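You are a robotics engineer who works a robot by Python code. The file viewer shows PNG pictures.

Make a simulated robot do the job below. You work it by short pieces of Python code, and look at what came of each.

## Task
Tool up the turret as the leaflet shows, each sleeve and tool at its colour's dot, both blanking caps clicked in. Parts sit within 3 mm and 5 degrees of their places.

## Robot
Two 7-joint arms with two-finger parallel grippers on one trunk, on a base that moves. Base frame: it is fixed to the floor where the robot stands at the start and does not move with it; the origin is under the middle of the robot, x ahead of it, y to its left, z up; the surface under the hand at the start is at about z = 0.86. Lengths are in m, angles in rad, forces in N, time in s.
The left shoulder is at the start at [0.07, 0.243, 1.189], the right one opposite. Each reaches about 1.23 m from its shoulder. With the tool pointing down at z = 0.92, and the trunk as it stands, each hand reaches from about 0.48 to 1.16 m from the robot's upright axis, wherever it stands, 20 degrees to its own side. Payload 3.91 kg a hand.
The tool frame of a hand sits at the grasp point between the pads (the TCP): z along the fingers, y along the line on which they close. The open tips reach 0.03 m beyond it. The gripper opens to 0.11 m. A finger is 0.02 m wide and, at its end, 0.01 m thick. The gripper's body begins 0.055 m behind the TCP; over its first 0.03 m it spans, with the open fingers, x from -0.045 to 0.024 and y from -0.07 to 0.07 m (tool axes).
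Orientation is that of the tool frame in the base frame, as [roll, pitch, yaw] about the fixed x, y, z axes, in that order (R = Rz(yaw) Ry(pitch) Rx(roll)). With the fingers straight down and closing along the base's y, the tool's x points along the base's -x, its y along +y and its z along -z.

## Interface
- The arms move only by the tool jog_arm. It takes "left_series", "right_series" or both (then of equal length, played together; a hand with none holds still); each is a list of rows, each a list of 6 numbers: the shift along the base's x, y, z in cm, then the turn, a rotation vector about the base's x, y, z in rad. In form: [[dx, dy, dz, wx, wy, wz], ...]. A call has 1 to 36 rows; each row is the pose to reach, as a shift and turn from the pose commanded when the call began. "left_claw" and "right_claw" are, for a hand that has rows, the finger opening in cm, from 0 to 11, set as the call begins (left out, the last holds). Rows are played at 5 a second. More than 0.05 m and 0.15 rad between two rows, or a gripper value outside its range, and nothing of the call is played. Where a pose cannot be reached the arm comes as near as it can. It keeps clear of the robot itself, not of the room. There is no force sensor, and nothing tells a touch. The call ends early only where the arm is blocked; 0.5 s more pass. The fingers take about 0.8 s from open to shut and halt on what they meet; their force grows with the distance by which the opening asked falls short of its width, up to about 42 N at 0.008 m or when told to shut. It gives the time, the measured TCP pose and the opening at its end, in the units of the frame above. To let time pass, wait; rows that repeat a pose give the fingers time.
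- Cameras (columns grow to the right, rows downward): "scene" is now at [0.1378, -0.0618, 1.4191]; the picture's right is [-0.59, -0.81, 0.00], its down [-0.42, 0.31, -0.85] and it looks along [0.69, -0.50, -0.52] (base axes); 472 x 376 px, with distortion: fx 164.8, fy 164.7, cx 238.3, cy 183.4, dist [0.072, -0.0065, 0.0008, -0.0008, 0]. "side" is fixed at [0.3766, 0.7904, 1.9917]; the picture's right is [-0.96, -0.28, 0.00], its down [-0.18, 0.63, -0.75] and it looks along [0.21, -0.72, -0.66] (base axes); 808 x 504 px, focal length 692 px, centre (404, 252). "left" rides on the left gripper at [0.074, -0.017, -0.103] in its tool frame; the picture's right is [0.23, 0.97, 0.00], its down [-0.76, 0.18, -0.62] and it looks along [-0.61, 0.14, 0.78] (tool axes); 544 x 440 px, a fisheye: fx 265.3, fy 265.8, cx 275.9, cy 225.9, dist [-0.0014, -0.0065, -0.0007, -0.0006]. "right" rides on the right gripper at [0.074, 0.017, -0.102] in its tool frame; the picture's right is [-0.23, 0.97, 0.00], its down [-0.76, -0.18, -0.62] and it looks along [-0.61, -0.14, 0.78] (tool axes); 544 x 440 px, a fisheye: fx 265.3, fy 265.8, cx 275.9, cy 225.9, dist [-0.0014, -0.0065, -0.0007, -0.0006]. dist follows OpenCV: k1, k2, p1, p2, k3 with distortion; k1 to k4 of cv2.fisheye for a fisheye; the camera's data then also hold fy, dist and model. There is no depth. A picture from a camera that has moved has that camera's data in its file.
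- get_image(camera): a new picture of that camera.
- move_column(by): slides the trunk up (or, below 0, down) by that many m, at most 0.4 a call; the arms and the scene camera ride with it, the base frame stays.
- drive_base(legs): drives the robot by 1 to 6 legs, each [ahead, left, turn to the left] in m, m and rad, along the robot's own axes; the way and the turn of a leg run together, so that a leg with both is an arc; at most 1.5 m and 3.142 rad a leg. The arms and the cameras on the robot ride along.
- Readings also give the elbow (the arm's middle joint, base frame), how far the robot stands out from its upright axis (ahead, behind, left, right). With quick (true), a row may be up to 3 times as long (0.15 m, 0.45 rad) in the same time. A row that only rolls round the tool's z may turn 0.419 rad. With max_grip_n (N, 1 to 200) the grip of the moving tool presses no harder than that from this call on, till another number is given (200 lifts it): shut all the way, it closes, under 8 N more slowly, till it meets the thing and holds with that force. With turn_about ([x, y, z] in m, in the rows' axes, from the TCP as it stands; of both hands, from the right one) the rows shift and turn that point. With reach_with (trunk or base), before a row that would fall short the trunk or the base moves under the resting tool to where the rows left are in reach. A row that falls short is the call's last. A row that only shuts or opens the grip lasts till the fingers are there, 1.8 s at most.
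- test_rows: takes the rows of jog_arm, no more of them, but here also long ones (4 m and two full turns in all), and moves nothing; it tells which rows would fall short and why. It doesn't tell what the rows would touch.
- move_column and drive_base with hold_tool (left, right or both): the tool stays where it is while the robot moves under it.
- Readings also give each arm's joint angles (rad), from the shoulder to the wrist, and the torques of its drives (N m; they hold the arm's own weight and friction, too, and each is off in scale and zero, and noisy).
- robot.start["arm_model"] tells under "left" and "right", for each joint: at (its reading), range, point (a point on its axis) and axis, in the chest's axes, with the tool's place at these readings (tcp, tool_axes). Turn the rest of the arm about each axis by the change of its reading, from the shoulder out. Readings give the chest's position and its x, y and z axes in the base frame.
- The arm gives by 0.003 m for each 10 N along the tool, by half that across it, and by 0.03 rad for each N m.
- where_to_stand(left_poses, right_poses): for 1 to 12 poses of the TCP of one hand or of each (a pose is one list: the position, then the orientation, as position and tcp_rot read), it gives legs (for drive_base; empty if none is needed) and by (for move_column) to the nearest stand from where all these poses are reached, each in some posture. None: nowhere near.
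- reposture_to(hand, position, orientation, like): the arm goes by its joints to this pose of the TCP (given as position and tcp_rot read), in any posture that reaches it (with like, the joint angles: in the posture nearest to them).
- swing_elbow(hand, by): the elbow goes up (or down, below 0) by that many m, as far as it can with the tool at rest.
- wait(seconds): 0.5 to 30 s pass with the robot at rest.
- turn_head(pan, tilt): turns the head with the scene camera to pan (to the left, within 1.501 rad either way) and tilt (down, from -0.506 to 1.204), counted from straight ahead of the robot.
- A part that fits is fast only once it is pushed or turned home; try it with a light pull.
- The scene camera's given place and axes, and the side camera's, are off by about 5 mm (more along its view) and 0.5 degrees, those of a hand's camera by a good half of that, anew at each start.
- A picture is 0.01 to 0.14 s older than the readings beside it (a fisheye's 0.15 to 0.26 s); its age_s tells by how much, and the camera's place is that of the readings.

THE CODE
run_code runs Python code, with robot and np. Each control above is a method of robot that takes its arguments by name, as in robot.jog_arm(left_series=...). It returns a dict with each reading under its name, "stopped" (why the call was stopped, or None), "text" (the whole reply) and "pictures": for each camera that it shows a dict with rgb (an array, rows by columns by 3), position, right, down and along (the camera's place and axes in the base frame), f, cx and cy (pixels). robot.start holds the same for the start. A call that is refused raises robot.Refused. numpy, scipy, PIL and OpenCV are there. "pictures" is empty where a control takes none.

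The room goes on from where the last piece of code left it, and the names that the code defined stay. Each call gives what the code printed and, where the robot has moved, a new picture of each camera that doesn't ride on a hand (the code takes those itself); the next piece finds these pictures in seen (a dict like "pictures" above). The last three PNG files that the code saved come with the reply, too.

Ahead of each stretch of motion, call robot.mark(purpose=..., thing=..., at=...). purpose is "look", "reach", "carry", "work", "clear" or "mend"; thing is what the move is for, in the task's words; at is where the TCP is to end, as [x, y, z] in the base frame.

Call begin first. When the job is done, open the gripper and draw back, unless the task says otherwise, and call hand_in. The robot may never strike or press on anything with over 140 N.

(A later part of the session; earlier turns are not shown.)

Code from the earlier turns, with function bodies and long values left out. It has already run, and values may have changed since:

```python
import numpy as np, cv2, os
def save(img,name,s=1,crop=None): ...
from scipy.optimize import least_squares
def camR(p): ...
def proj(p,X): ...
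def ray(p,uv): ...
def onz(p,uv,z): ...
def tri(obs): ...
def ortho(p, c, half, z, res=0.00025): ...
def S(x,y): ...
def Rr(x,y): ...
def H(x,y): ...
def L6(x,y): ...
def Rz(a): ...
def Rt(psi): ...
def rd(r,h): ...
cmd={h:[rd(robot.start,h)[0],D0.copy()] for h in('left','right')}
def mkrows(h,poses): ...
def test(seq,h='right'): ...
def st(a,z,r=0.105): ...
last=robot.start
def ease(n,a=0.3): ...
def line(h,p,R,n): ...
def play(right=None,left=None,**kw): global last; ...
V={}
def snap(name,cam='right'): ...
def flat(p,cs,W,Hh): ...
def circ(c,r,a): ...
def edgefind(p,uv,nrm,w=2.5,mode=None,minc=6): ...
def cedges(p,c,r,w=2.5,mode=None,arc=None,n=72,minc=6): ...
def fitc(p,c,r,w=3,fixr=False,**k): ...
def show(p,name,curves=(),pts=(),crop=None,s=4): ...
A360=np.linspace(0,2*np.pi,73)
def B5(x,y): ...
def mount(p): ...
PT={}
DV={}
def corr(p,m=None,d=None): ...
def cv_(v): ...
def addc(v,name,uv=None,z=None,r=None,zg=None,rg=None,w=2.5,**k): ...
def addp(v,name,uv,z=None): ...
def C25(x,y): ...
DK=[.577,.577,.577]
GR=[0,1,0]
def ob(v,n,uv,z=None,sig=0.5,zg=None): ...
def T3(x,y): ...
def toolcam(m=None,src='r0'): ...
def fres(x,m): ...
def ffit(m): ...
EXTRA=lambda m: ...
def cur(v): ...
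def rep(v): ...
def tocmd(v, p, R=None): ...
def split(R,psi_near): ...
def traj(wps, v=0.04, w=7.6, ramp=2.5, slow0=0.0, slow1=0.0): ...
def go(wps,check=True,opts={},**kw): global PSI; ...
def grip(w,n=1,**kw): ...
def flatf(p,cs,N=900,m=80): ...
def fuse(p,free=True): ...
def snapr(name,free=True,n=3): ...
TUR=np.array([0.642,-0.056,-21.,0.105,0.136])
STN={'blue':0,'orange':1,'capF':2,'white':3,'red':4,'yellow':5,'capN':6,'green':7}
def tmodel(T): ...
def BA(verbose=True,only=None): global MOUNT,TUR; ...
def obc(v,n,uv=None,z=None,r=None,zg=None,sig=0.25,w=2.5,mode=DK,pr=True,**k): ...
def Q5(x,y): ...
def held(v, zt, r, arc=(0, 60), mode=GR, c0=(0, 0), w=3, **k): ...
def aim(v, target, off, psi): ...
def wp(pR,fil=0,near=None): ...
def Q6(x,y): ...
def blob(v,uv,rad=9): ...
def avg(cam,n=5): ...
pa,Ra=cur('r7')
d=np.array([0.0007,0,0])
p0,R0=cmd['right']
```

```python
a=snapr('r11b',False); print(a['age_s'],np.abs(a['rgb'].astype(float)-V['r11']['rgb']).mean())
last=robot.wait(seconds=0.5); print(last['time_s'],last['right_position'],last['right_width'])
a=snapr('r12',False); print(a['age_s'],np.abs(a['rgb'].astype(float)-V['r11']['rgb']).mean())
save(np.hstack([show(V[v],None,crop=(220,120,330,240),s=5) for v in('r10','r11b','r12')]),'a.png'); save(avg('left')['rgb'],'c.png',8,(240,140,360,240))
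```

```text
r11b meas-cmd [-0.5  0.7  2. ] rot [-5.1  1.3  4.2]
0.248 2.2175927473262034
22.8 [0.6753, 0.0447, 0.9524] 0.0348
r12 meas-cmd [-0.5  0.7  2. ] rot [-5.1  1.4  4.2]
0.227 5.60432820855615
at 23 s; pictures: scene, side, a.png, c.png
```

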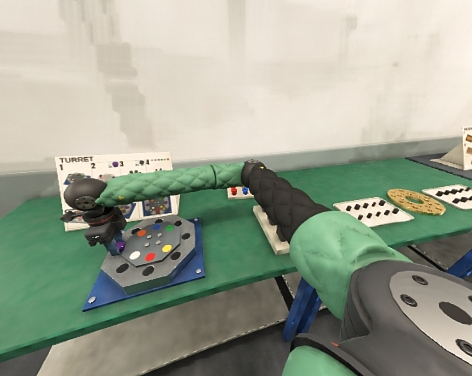

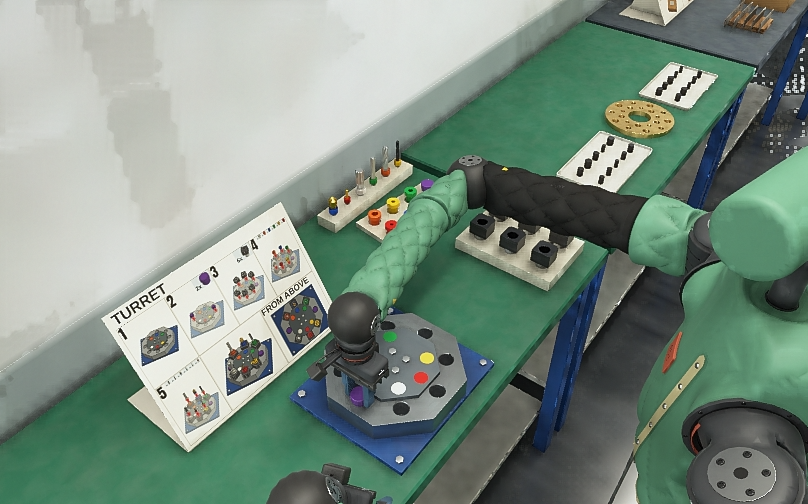

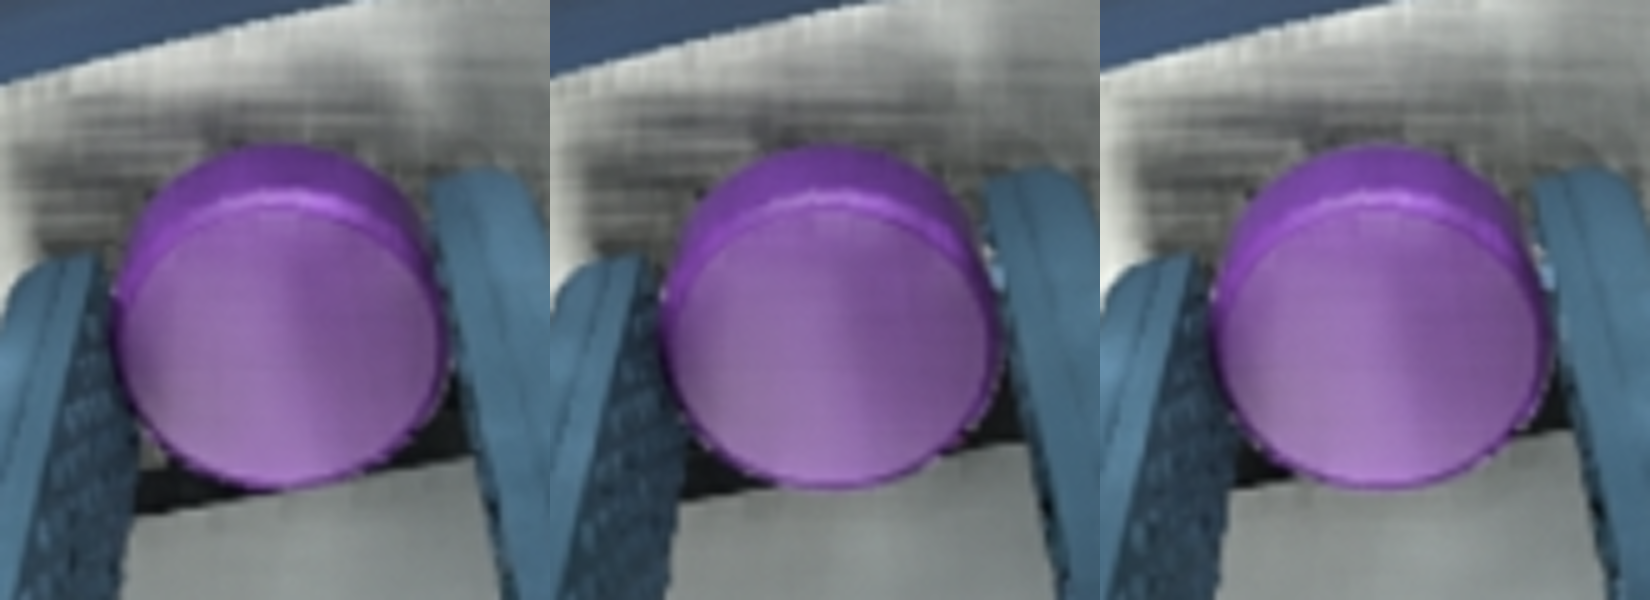

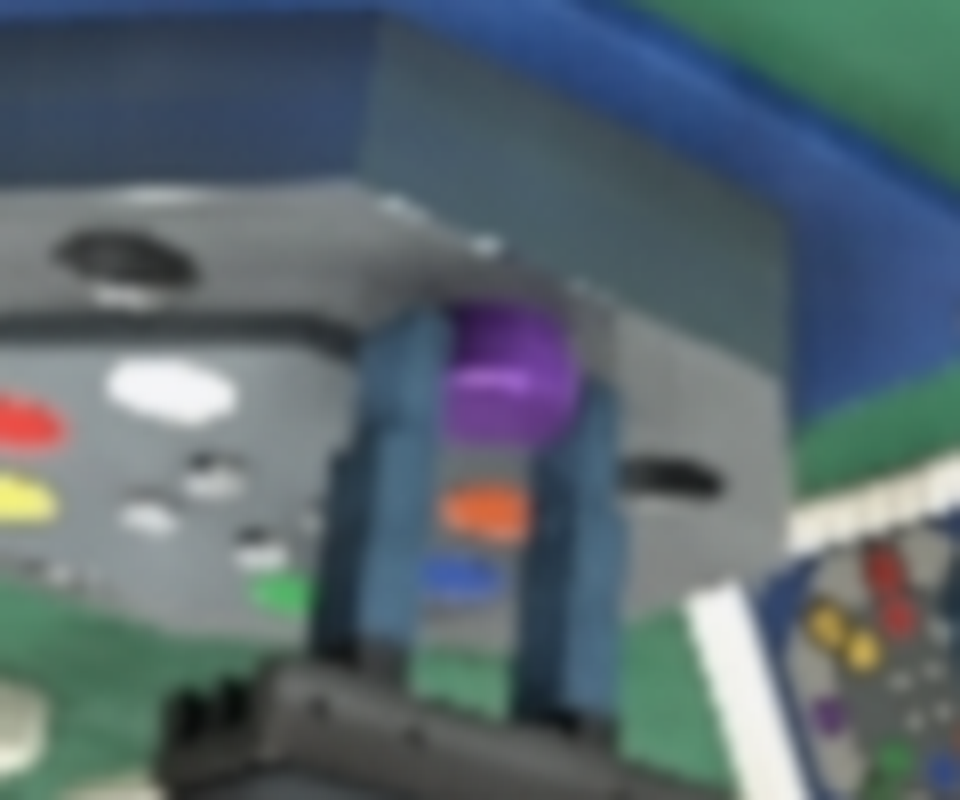

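```python
STALE={'r1':2.5,'r2':4,'r3':5,'r5':4,'r6':5,'r7':1.5,'r8':4}
def tedges(p,T,zf,w=2.5,skip=(),bores=None,occl=None):
    out=[]; tm=tmodel(T)
    for i in range(8):
        if i in skip: continue
        a=np.r_[tm['o%d'%((i-1)%8)],zf]; b=np.r_[tm['o%d'%i],zf]; u=np.linspace(.05,.95,40)[:,None]; X=a+(b-a)*u
        ok0=((X-p['position'])@p['along'])>0.02
        uv=proj(p,X); t=proj(p,X+(b-a)*.01)-uv; nr=np.c_[t[:,1],-t[:,0]]; nr/=np.linalg.norm(nr,axis=1)[:,None]
        e,ok=edgefind(p,uv,nr,w,None,5); ok&=ok0&vis(p,e)
        if ok.sum()>3: out.append(('l',i,e[ok]))
    for n in (STN if bores is None else bores):
        c=np.r_[tm['b_'+n],zf]; e=cedges(p,c,RM,w,DK,arc=(180,70),n=30,minc=8); e=e[vis(p,e)]
        if len(e)>5: out.append(('c',n,e))
    return out
RM=0.0161
def gmask(w,part=None):
    m=np.full((440,544),255,np.uint8); c=toolcam()
    cv2.fillPoly(m,[np.int32([[0,335],[88,280],[170,272],[270,262],[400,232],[470,222],[510,275],[544,275],[544,440],[0,440]])],0)
    for s in(-1,1):
        X=np.array([[x,s*(w/2+y),z] for x in(-.012,.013) for y,z in((-.001,.027),(.0105,.027),(.02,.0),(.03,-.05),(-.001,-.05))])
        cv2.fillConvexPoly(m,cv2.convexHull(np.int32(proj(c,X))),0)
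    if part is not None: cv2.fillConvexPoly(m,cv2.convexHull(np.int32(proj(c,part))),0)
    return cv2.erode(m,np.ones((5,5)))
def vis(p,e):
    if 'mask' not in p: return np.ones(len(e),bool)
    q=np.clip(np.round(e).astype(int),0,[543,439]); return p['mask'][q[:,1],q[:,0]]>0
def cyl(r,z0,z1,x=0,y=0): return np.vstack([circ([x,y,z],r,A360) for z in(z0,z1)])
def tres(p,E,T,zf,rm=None):
    tm=tmodel(T); out=[]
    for k,i,e in E:
        X=onz(p,e,zf); sc=265/np.linalg.norm(X-p['position'],axis=1)
        if k=='l': a=np.radians(T[2]+45*i); out.append(((X[:,:2]-T[:2])@[np.cos(a),np.sin(a)]-T[4])*sc)
        else: out.append((np.linalg.norm(X[:,:2]-tm['b_'+i],axis=1)-(rm or RM))*sc)
    return np.concatenate(out)
def tpose(v,bores=None,sp=0.002,sr=0.0015,skip=()):
    d=np.zeros(6); zf=PT['b_capF'][2]
    for w in(5,3,2):
        E=tedges(corr(V[v],None,d),TUR,zf,w,skip,bores)
        def f(d):
            e=tres(corr(V[v],None,d),E,TUR,zf)/0.5; return np.r_[np.sign(e)*np.sqrt(np.log1p(e*e))*0.5,d[:3]/sp,d[3:]/sr]
        d=least_squares(f,d,x_scale=1e-3).x
    DV[v]=d; V[v]['E']=E; e=tres(cv_(v),E,TUR,zf); print(v,'dv',np.round(d*1e3,1),'n',len(e),'med px %.2f'%np.median(np.abs(e)),'tcp',cur(v)[0])
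for v in('r5','r6','r7','r8','r9','r10','r12'):
    V[v]['mask']=gmask(.034,cyl(.018,.013,.042)); tpose(v,bores=['white','orange','blue']+(['capF'] if v in('r5','r6') else []))
    pa,Ra=cur(v); print('    bore in tool',Ra.T@(PT['b_capF']-pa))
show(V['r9'],'a.png',pts=[e for _,_,e in V['r9']['E']],s=2.8)
save(V['r9']['rgb'],'b.png',10,(210,130,340,230))
```

```text
r5 dv [-0.9  0.9 -1.2 -0.1 -0.2  0.4] n 242 med px 0.16 tcp [0.6783 0.0435 1.0203]
    bore in tool [-0.0011 -0.0032  0.1008]
r6 dv [ 0.1 -0.3 -0.5 -0.3 -0.3  0.3] n 184 med px 0.16 tcp [0.6767 0.0433 0.9778]
    bore in tool [-0.0005 -0.0017  0.0584]
r7 dv [ 0.2 -0.1 -0.8  0.2 -0.   0.6] n 155 med px 0.14 tcp [0.6759 0.0443 0.9597]
    bore in tool [-0.0012 -0.0006  0.0402]
r8 dv [-1.  -0.9  1.5 -0.5 -0.5 -1. ] n 155 med px 0.17 tcp [0.6745 0.0428 0.9542]
    bore in tool [0.0008 0.0005 0.0347]
r9 dv [-0.6 -0.2 -1.2  0.3  0.1 -0.3] n 146 med px 0.13 tcp [0.6745 0.0431 0.946 ]
    bore in tool [0.0004 0.0004 0.0265]
r10 dv [-0.3 -0.6 -2.5  0.3 -0.2  0.1] n 149 med px 0.20 tcp [0.6748 0.0428 0.945 ]
    bore in tool [0.0006 0.0001 0.0255]
r12 dv [-0.2 -1.  -2.4  0.2 -0.2  0.2] n 153 med px 0.14 tcp [0.675  0.0431 0.9509]
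    bore in tool [ 0.0003 -0.      0.0315]
at 23 s; pictures: a.png, b.png
```

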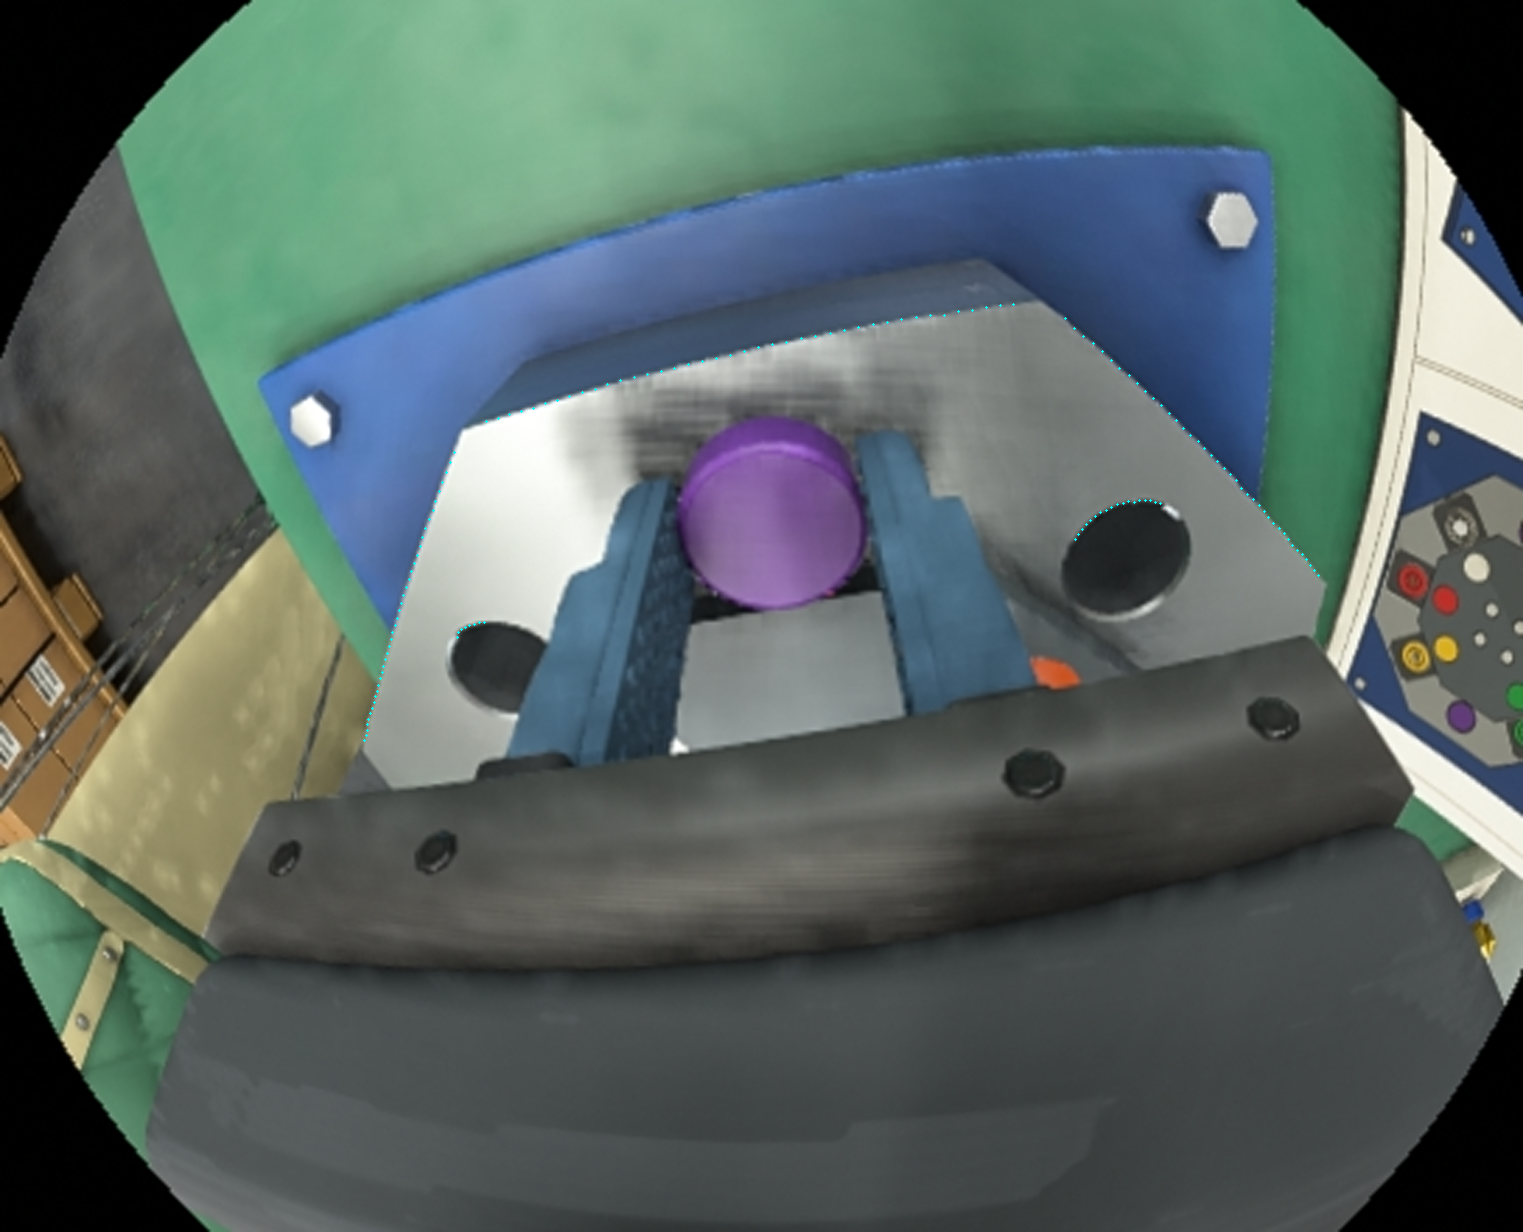

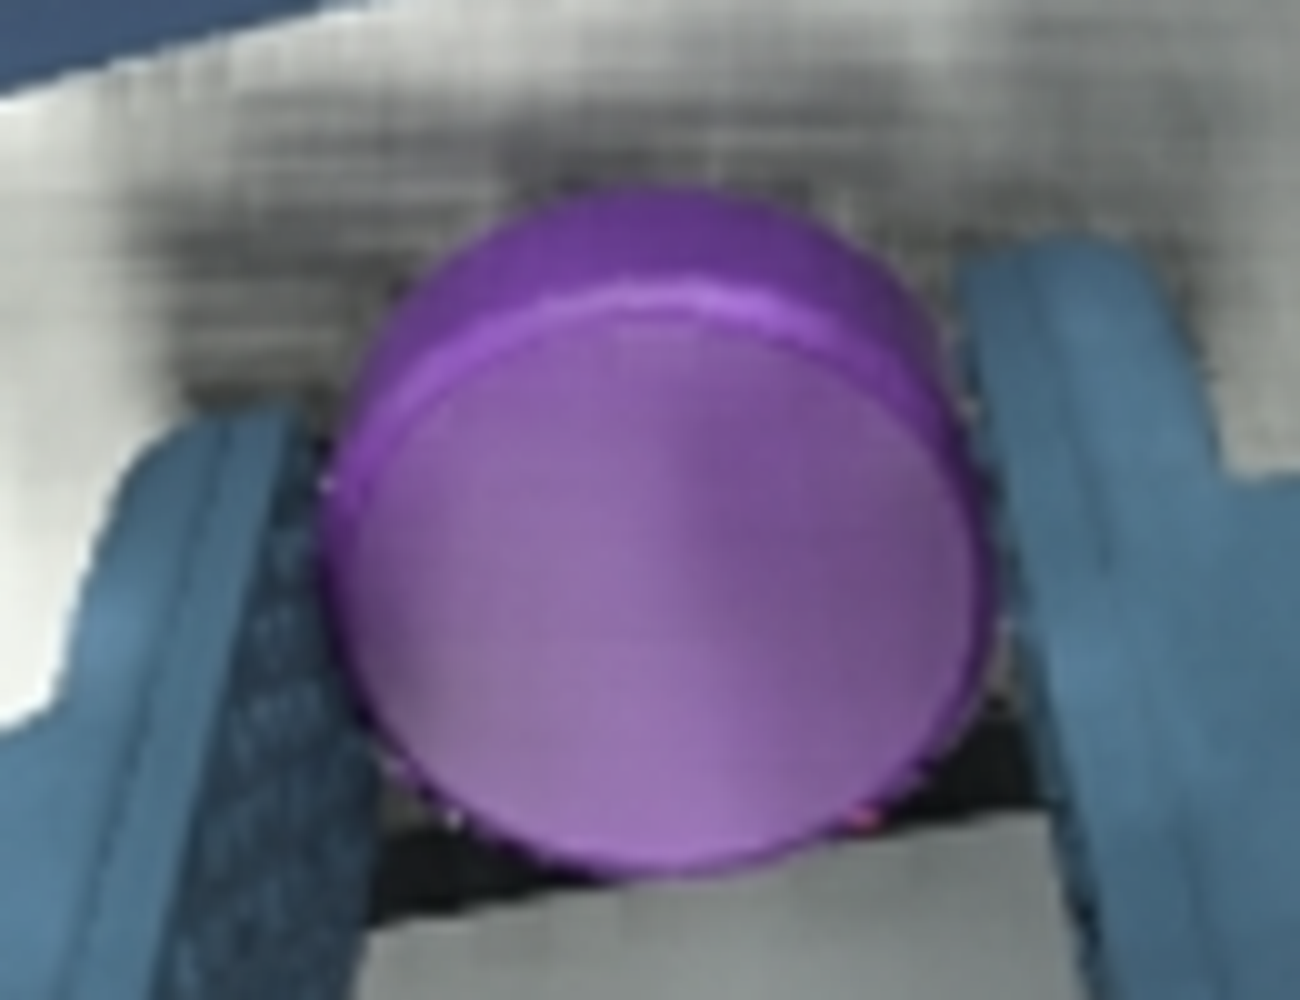

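```python
robot.mark(purpose='mend',thing='blanking cap 1: grip higher on the head',at=[0.675,0.043,0.950])
def settle():
    global last
    last=robot.wait(seconds=0.5)
p0,R0=cmd['right']
play(right=[(p0+[0,0,-.001],R0),(p0+[0,0,-.002],R0)],right_claw=4.2,max_grip_n=200)
settle(); snapr('r13',False)
V['r13']['mask']=gmask(.042,cyl(.018,.013,.035)); tpose('r13',bores=['white','orange'])
def capheight(v,st_):
    # height of the cap's upper outline over the face, with its axis on the bore
    p=cv_(v); b=PT['b_'+st_]; out=[]
    for h in(.012,.014):
        f=fitc(p,b+[0,0,h],.0175,w=3,mode=GR,arc=(0,55),n=40,fixr=True); pa,Ra=cur(v); out.append((h,(Ra.T@(f['c']-b-[0,0,h]))[0],f['rms']))
    h=out[0][0]-out[0][1]*(out[1][0]-out[0][0])/(out[1][1]-out[0][1]); print(v,'cap top over face mm %.1f'%(h*1e3),np.round(np.array(out)[:,1:].ravel(),4)); return h
for v in('r9','r10','r13'): capheight(v,'capF')
save(np.hstack([show(V[v],None,crop=(220,120,330,240),s=6) for v in('r10','r13')]),'a.png'); save(avg('left')['rgb'],'c.png',8,(240,140,360,240))
```

```text
t 23.7 stopped None p [0.6739 0.0436 0.9506] err mm [-1.8  0.3  1.3] rot err [ 0.0016 -0.0018  0.0052] w 0.0423 q [1.398, 0.459, -1.45, 1.916, -1.71, 1.653, 0.236]
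r13 meas-cmd [-2.1  0.1  1.8] rot [ 1.4 -1.5  4.5]
r13 dv [ 1.  -0.7 -2.   0.3  0.1  0.2] n 137 med px 0.11 tcp [0.6746 0.0428 0.9491]
r9 cap top over face mm 13.4 [-0.001   0.1426  0.0004  0.1217]
r10 cap top over face mm 13.2 [-0.0009  0.2325  0.0006  0.2828]
r13 cap top over face mm 13.4 [-0.0004  0.1413  0.0002  0.1602]
at 24 s; pictures: scene, side, a.png, c.png
```

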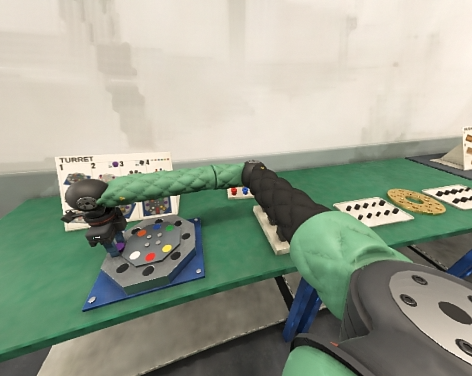

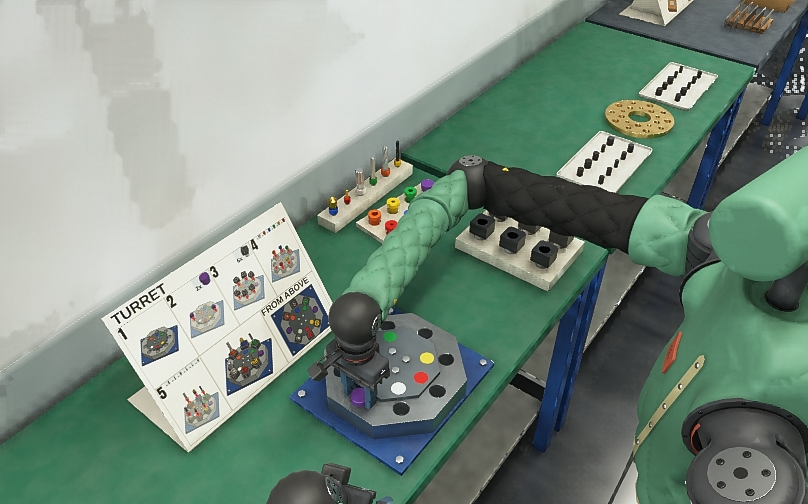

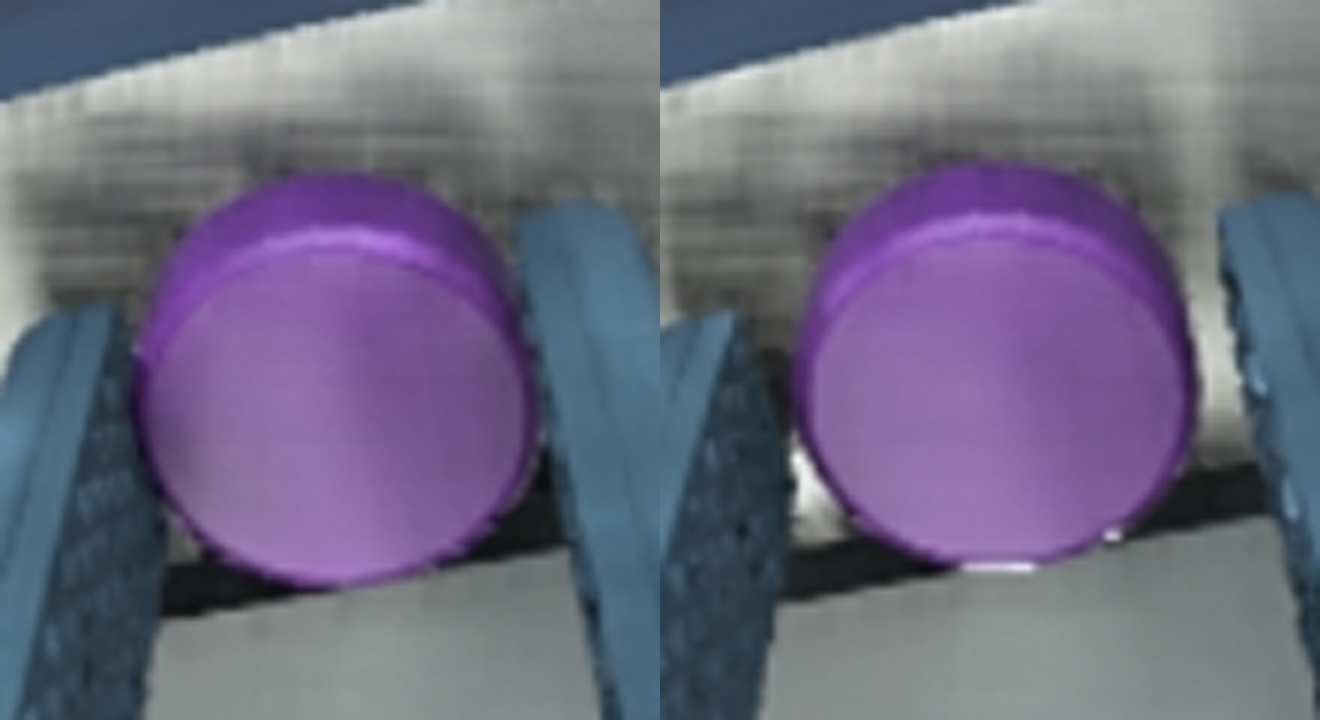

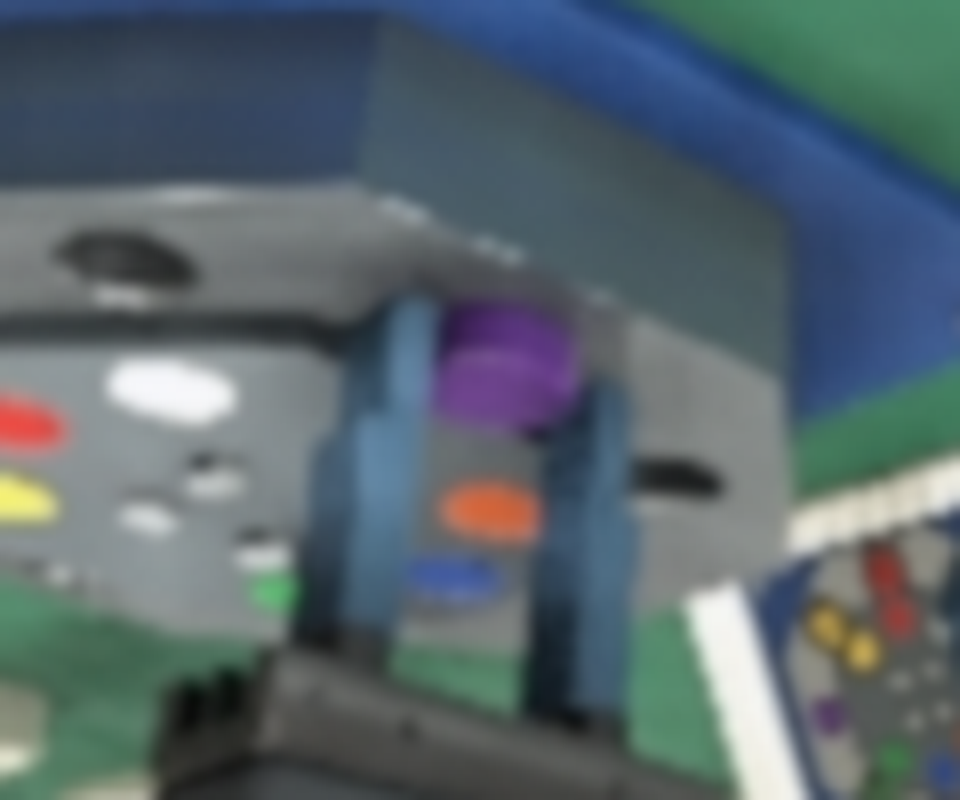

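```python
grip(0)
robot.mark(purpose='work',thing='blanking cap 1: lift clear and press home again',at=[0.675,0.043,0.948])
p0,R0=cmd['right']; pN=p0.copy()
play(right=[(p0+[0,0,z],R0) for z in(.005,.012,.016,.012,.006,0.001,-.004,-.009,-.013,-.014)])
settle(); print(last['right_position'],last['right_joint torques'])
snapr('r14',False); V['r14']['mask']=gmask(.034,cyl(.018,.013,.035)); tpose('r14',bores=['white','orange']); capheight('r14','capF')
save(np.hstack([show(V[v],None,crop=(220,120,330,240),s=6) for v in('r13','r14')]),'a.png'); save(avg('left')['rgb'],'c.png',8,(240,140,360,240))
```

```text
t 25.0 stopped None p [0.6741 0.0438 0.9504] err mm [-1.6  0.5  1.1] rot err [ 0.0008  0.0017 -0.0008] w 0.0341 q [1.398, 0.457, -1.45, 1.913, -1.707, 1.655, 0.239]
t 27.2 stopped None p [0.6745 0.0442 0.9481] err mm [-1.2  0.9 12.8] rot err [ 0.0029 -0.0012  0.0012] w 0.0341 q [1.393, 0.457, -1.45, 1.909, -1.712, 1.651, 0.234]
[0.6745, 0.0442, 0.9481] [30.86, 3.78, 2.82, -1.84, -0.2, 0.03, -0.23]
r14 meas-cmd [-1.   0.8 14.1] rot [ 2.6 -1.3  1.6]
r14 dv [-0.2 -1.1 -2.   0.2 -0.1 -0.2] n 149 med px 0.16 tcp [0.6746 0.0431 0.9474]
r14 cap top over face mm 13.1 [-0.0008  0.1895  0.0006  0.2358]
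at 28 s; pictures: scene, side, a.png, c.png
```

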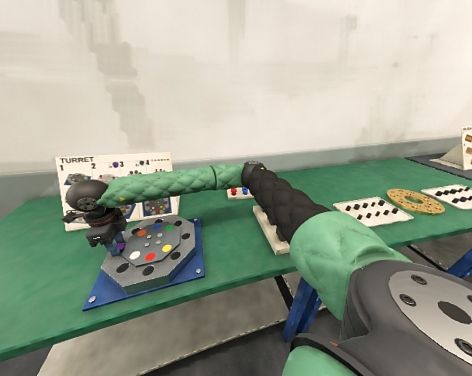

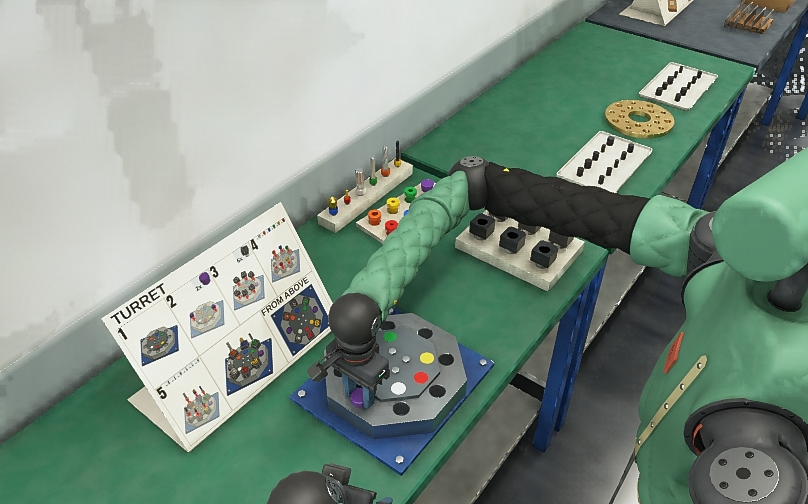

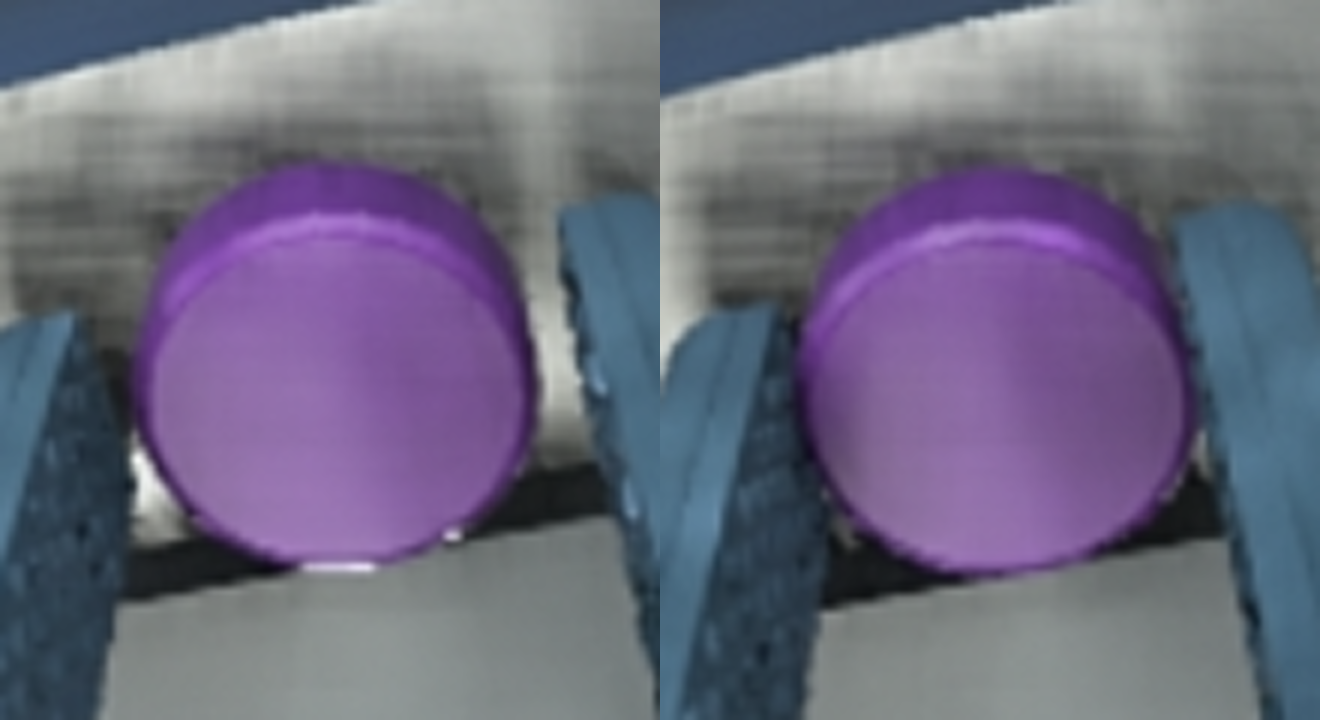

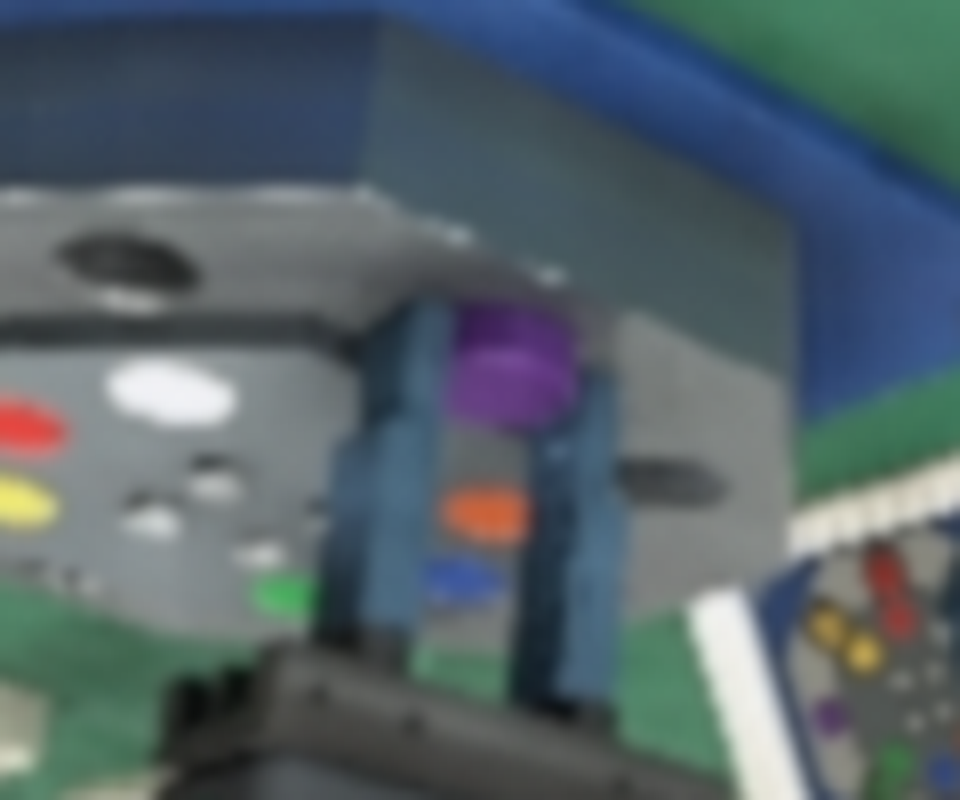

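```python
robot.mark(purpose='work',thing='blanking cap 1: light pull to check the click',at=[0.675,0.043,0.953])
p0,R0=cmd['right']
play(right=[(p0+[0,0,.007],R0),(p0+[0,0,.012],R0)])
p0,R0=cmd['right']
play(right=[(p0,R0)]*2+[(p0+[0,0,z],R0) for z in(.002,.004,.0055)],right_claw=0,max_grip_n=2)
settle(); print(last['right_position'],last['right_joint torques'],last['right_width'])
snapr('r15',False); V['r15']['mask']=gmask(.034,cyl(.018,.013,.035)); tpose('r15',bores=['white','orange']); capheight('r15','capF')
save(np.hstack([show(V[v],None,crop=(220,120,330,240),s=6) for v in('r14','r15')]),'a.png'); save(avg('left')['rgb'],'c.png',8,(240,140,360,240))
```

```text
t 28.3 stopped None p [0.6746 0.0442 0.9481] err mm [-1.1  0.9  0.8] rot err [0.0024 0.0032 0.0012] w 0.0341 q [1.395, 0.457, -1.449, 1.913, -1.709, 1.655, 0.237]
t 29.7 stopped None p [0.6754 0.0438 0.9523] err mm [-0.3  0.5 -0.5] rot err [ 0.0055 -0.0001  0.0022] w 0.0353 q [1.398, 0.459, -1.445, 1.916, -1.705, 1.656, 0.237]
[0.6755, 0.0439, 0.9528] [50.44, 2.87, 18.78, -0.4, -0.37, -0.2, -0.25] 0.035
r15 meas-cmd [-0.3 -0.5  0.6] rot [ 3.  -0.1  2. ]
r15 dv [-0.7  0.1 -1.9  0.3 -0.   0.2] n 153 med px 0.13 tcp [0.6747 0.043  0.9515]
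r15 cap top over face mm 13.1 [-0.0008  0.2696  0.0006  0.283 ]
at 30 s; pictures: scene, side, a.png, c.png
```

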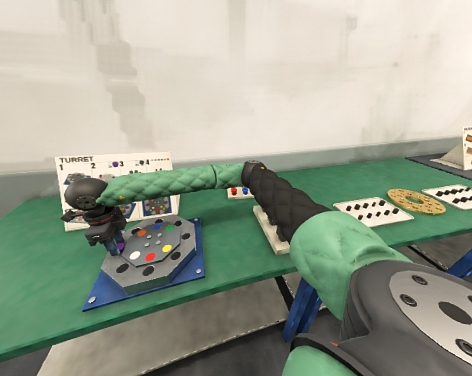

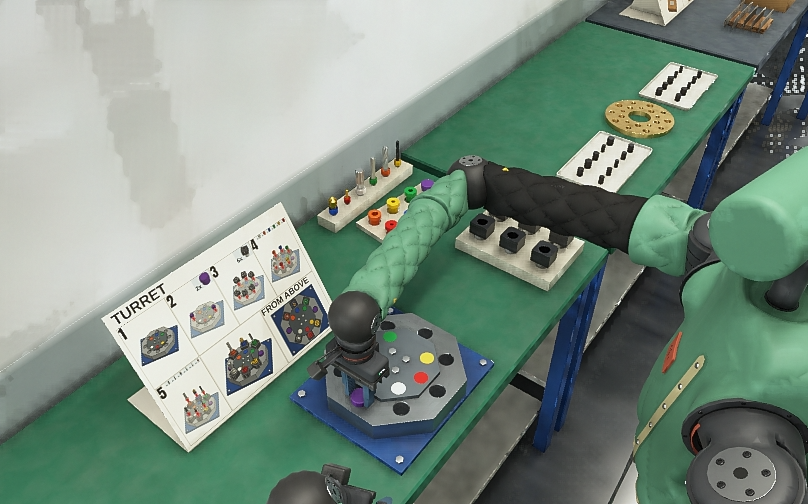

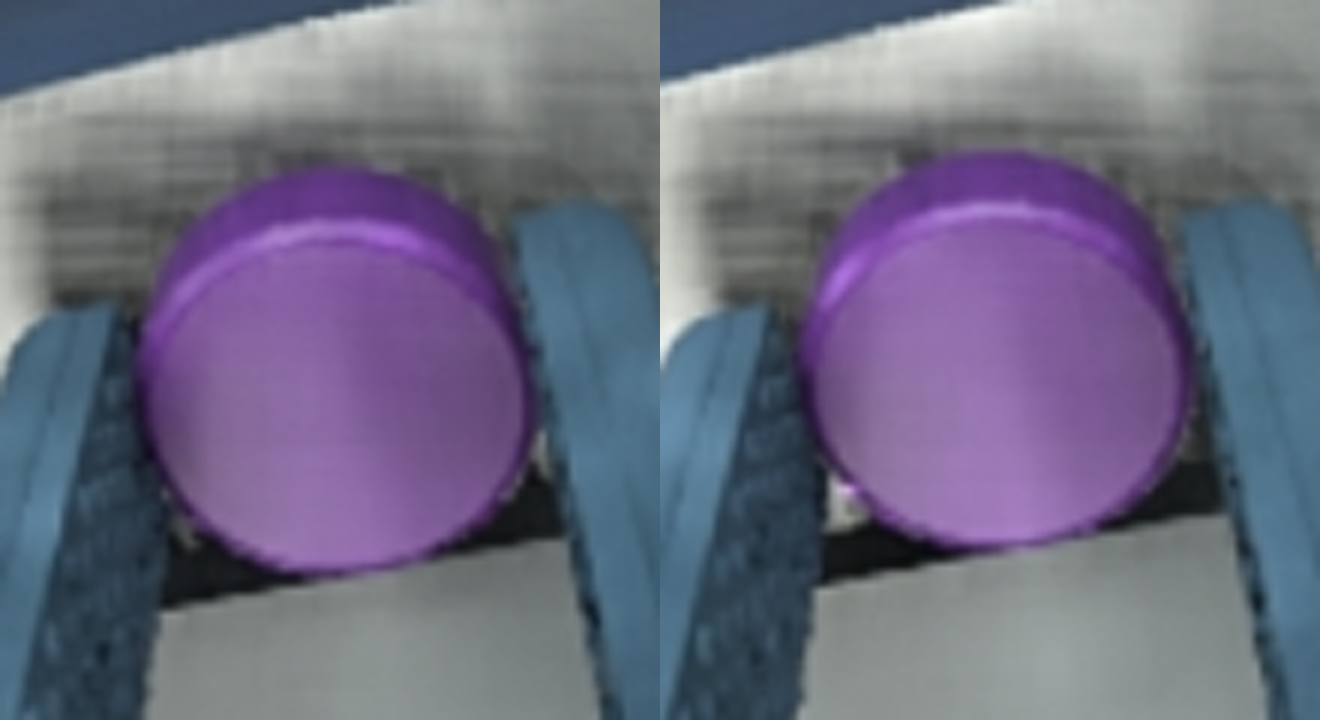

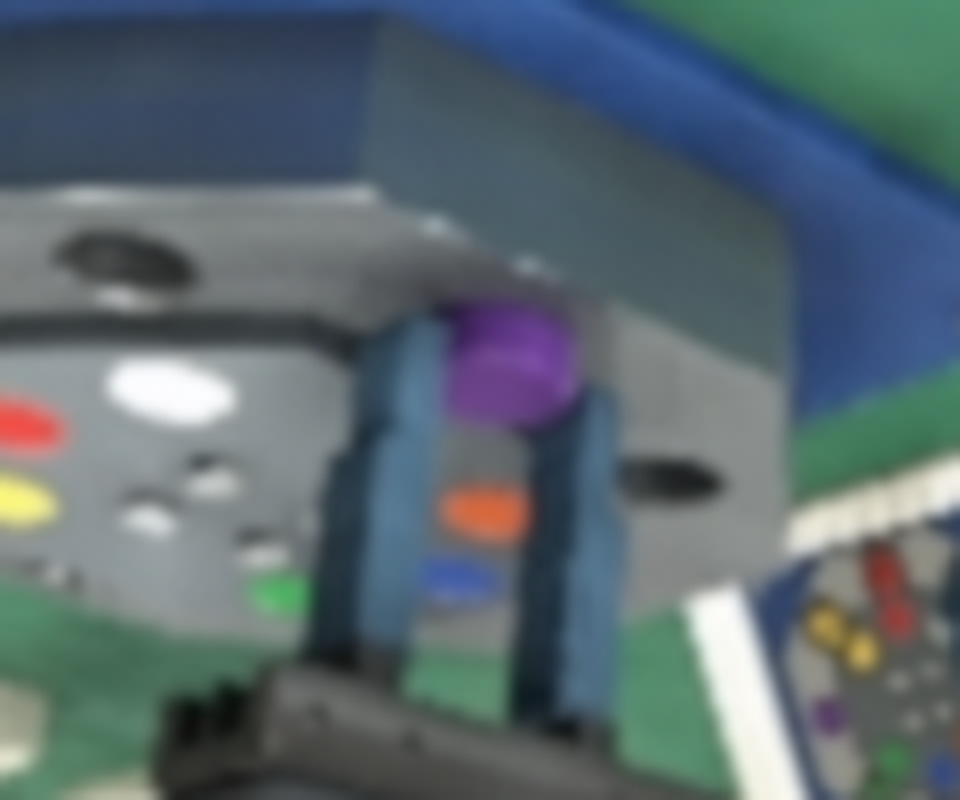

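```python
robot.mark(purpose='reach',thing='blanking cap 2',at=[0.734,-0.699,0.918])
p0,R0=cmd['right']
play(right=[(p0,R0)],right_claw=5.2,max_grip_n=200)
go([([p0[0],p0[1],1.0],-111,0.04,np.zeros(3)),([0.71,-0.35,1.02],-111,0.1,np.zeros(3)),([0.735,-0.6995,1.0],-111,0.04,np.zeros(3)),([0.735,-0.6995,0.95],-111,0,np.zeros(3))],opts=dict(v=0.045))
settle(); snapr('r16'); save(V['r16']['rgb'],'a.png',2.5)
```

```text
t 30.8 stopped None p [0.6755 0.0435 0.9547] err mm [-0.2  0.2  1.9] rot err [0.0036 0.0007 0.0022] w 0.0522 q [1.4, 0.459, -1.443, 1.916, -1.702, 1.66, 0.236]
rows 21 t 35.5 stopped None p [ 0.7347 -0.7008  0.9506] err mm [-0.3 -1.3  0.6] rot err [ 0.0022 -0.0026 -0.0013] w 0.0522 q [1.346, 1.335, -1.37, 1.534, -1.623, 1.541, -1.011]
r16 meas-cmd [-0.4 -2.5  0.3] rot [3.7 0.7 2.9]
at 36 s; pictures: scene, side, a.png
```

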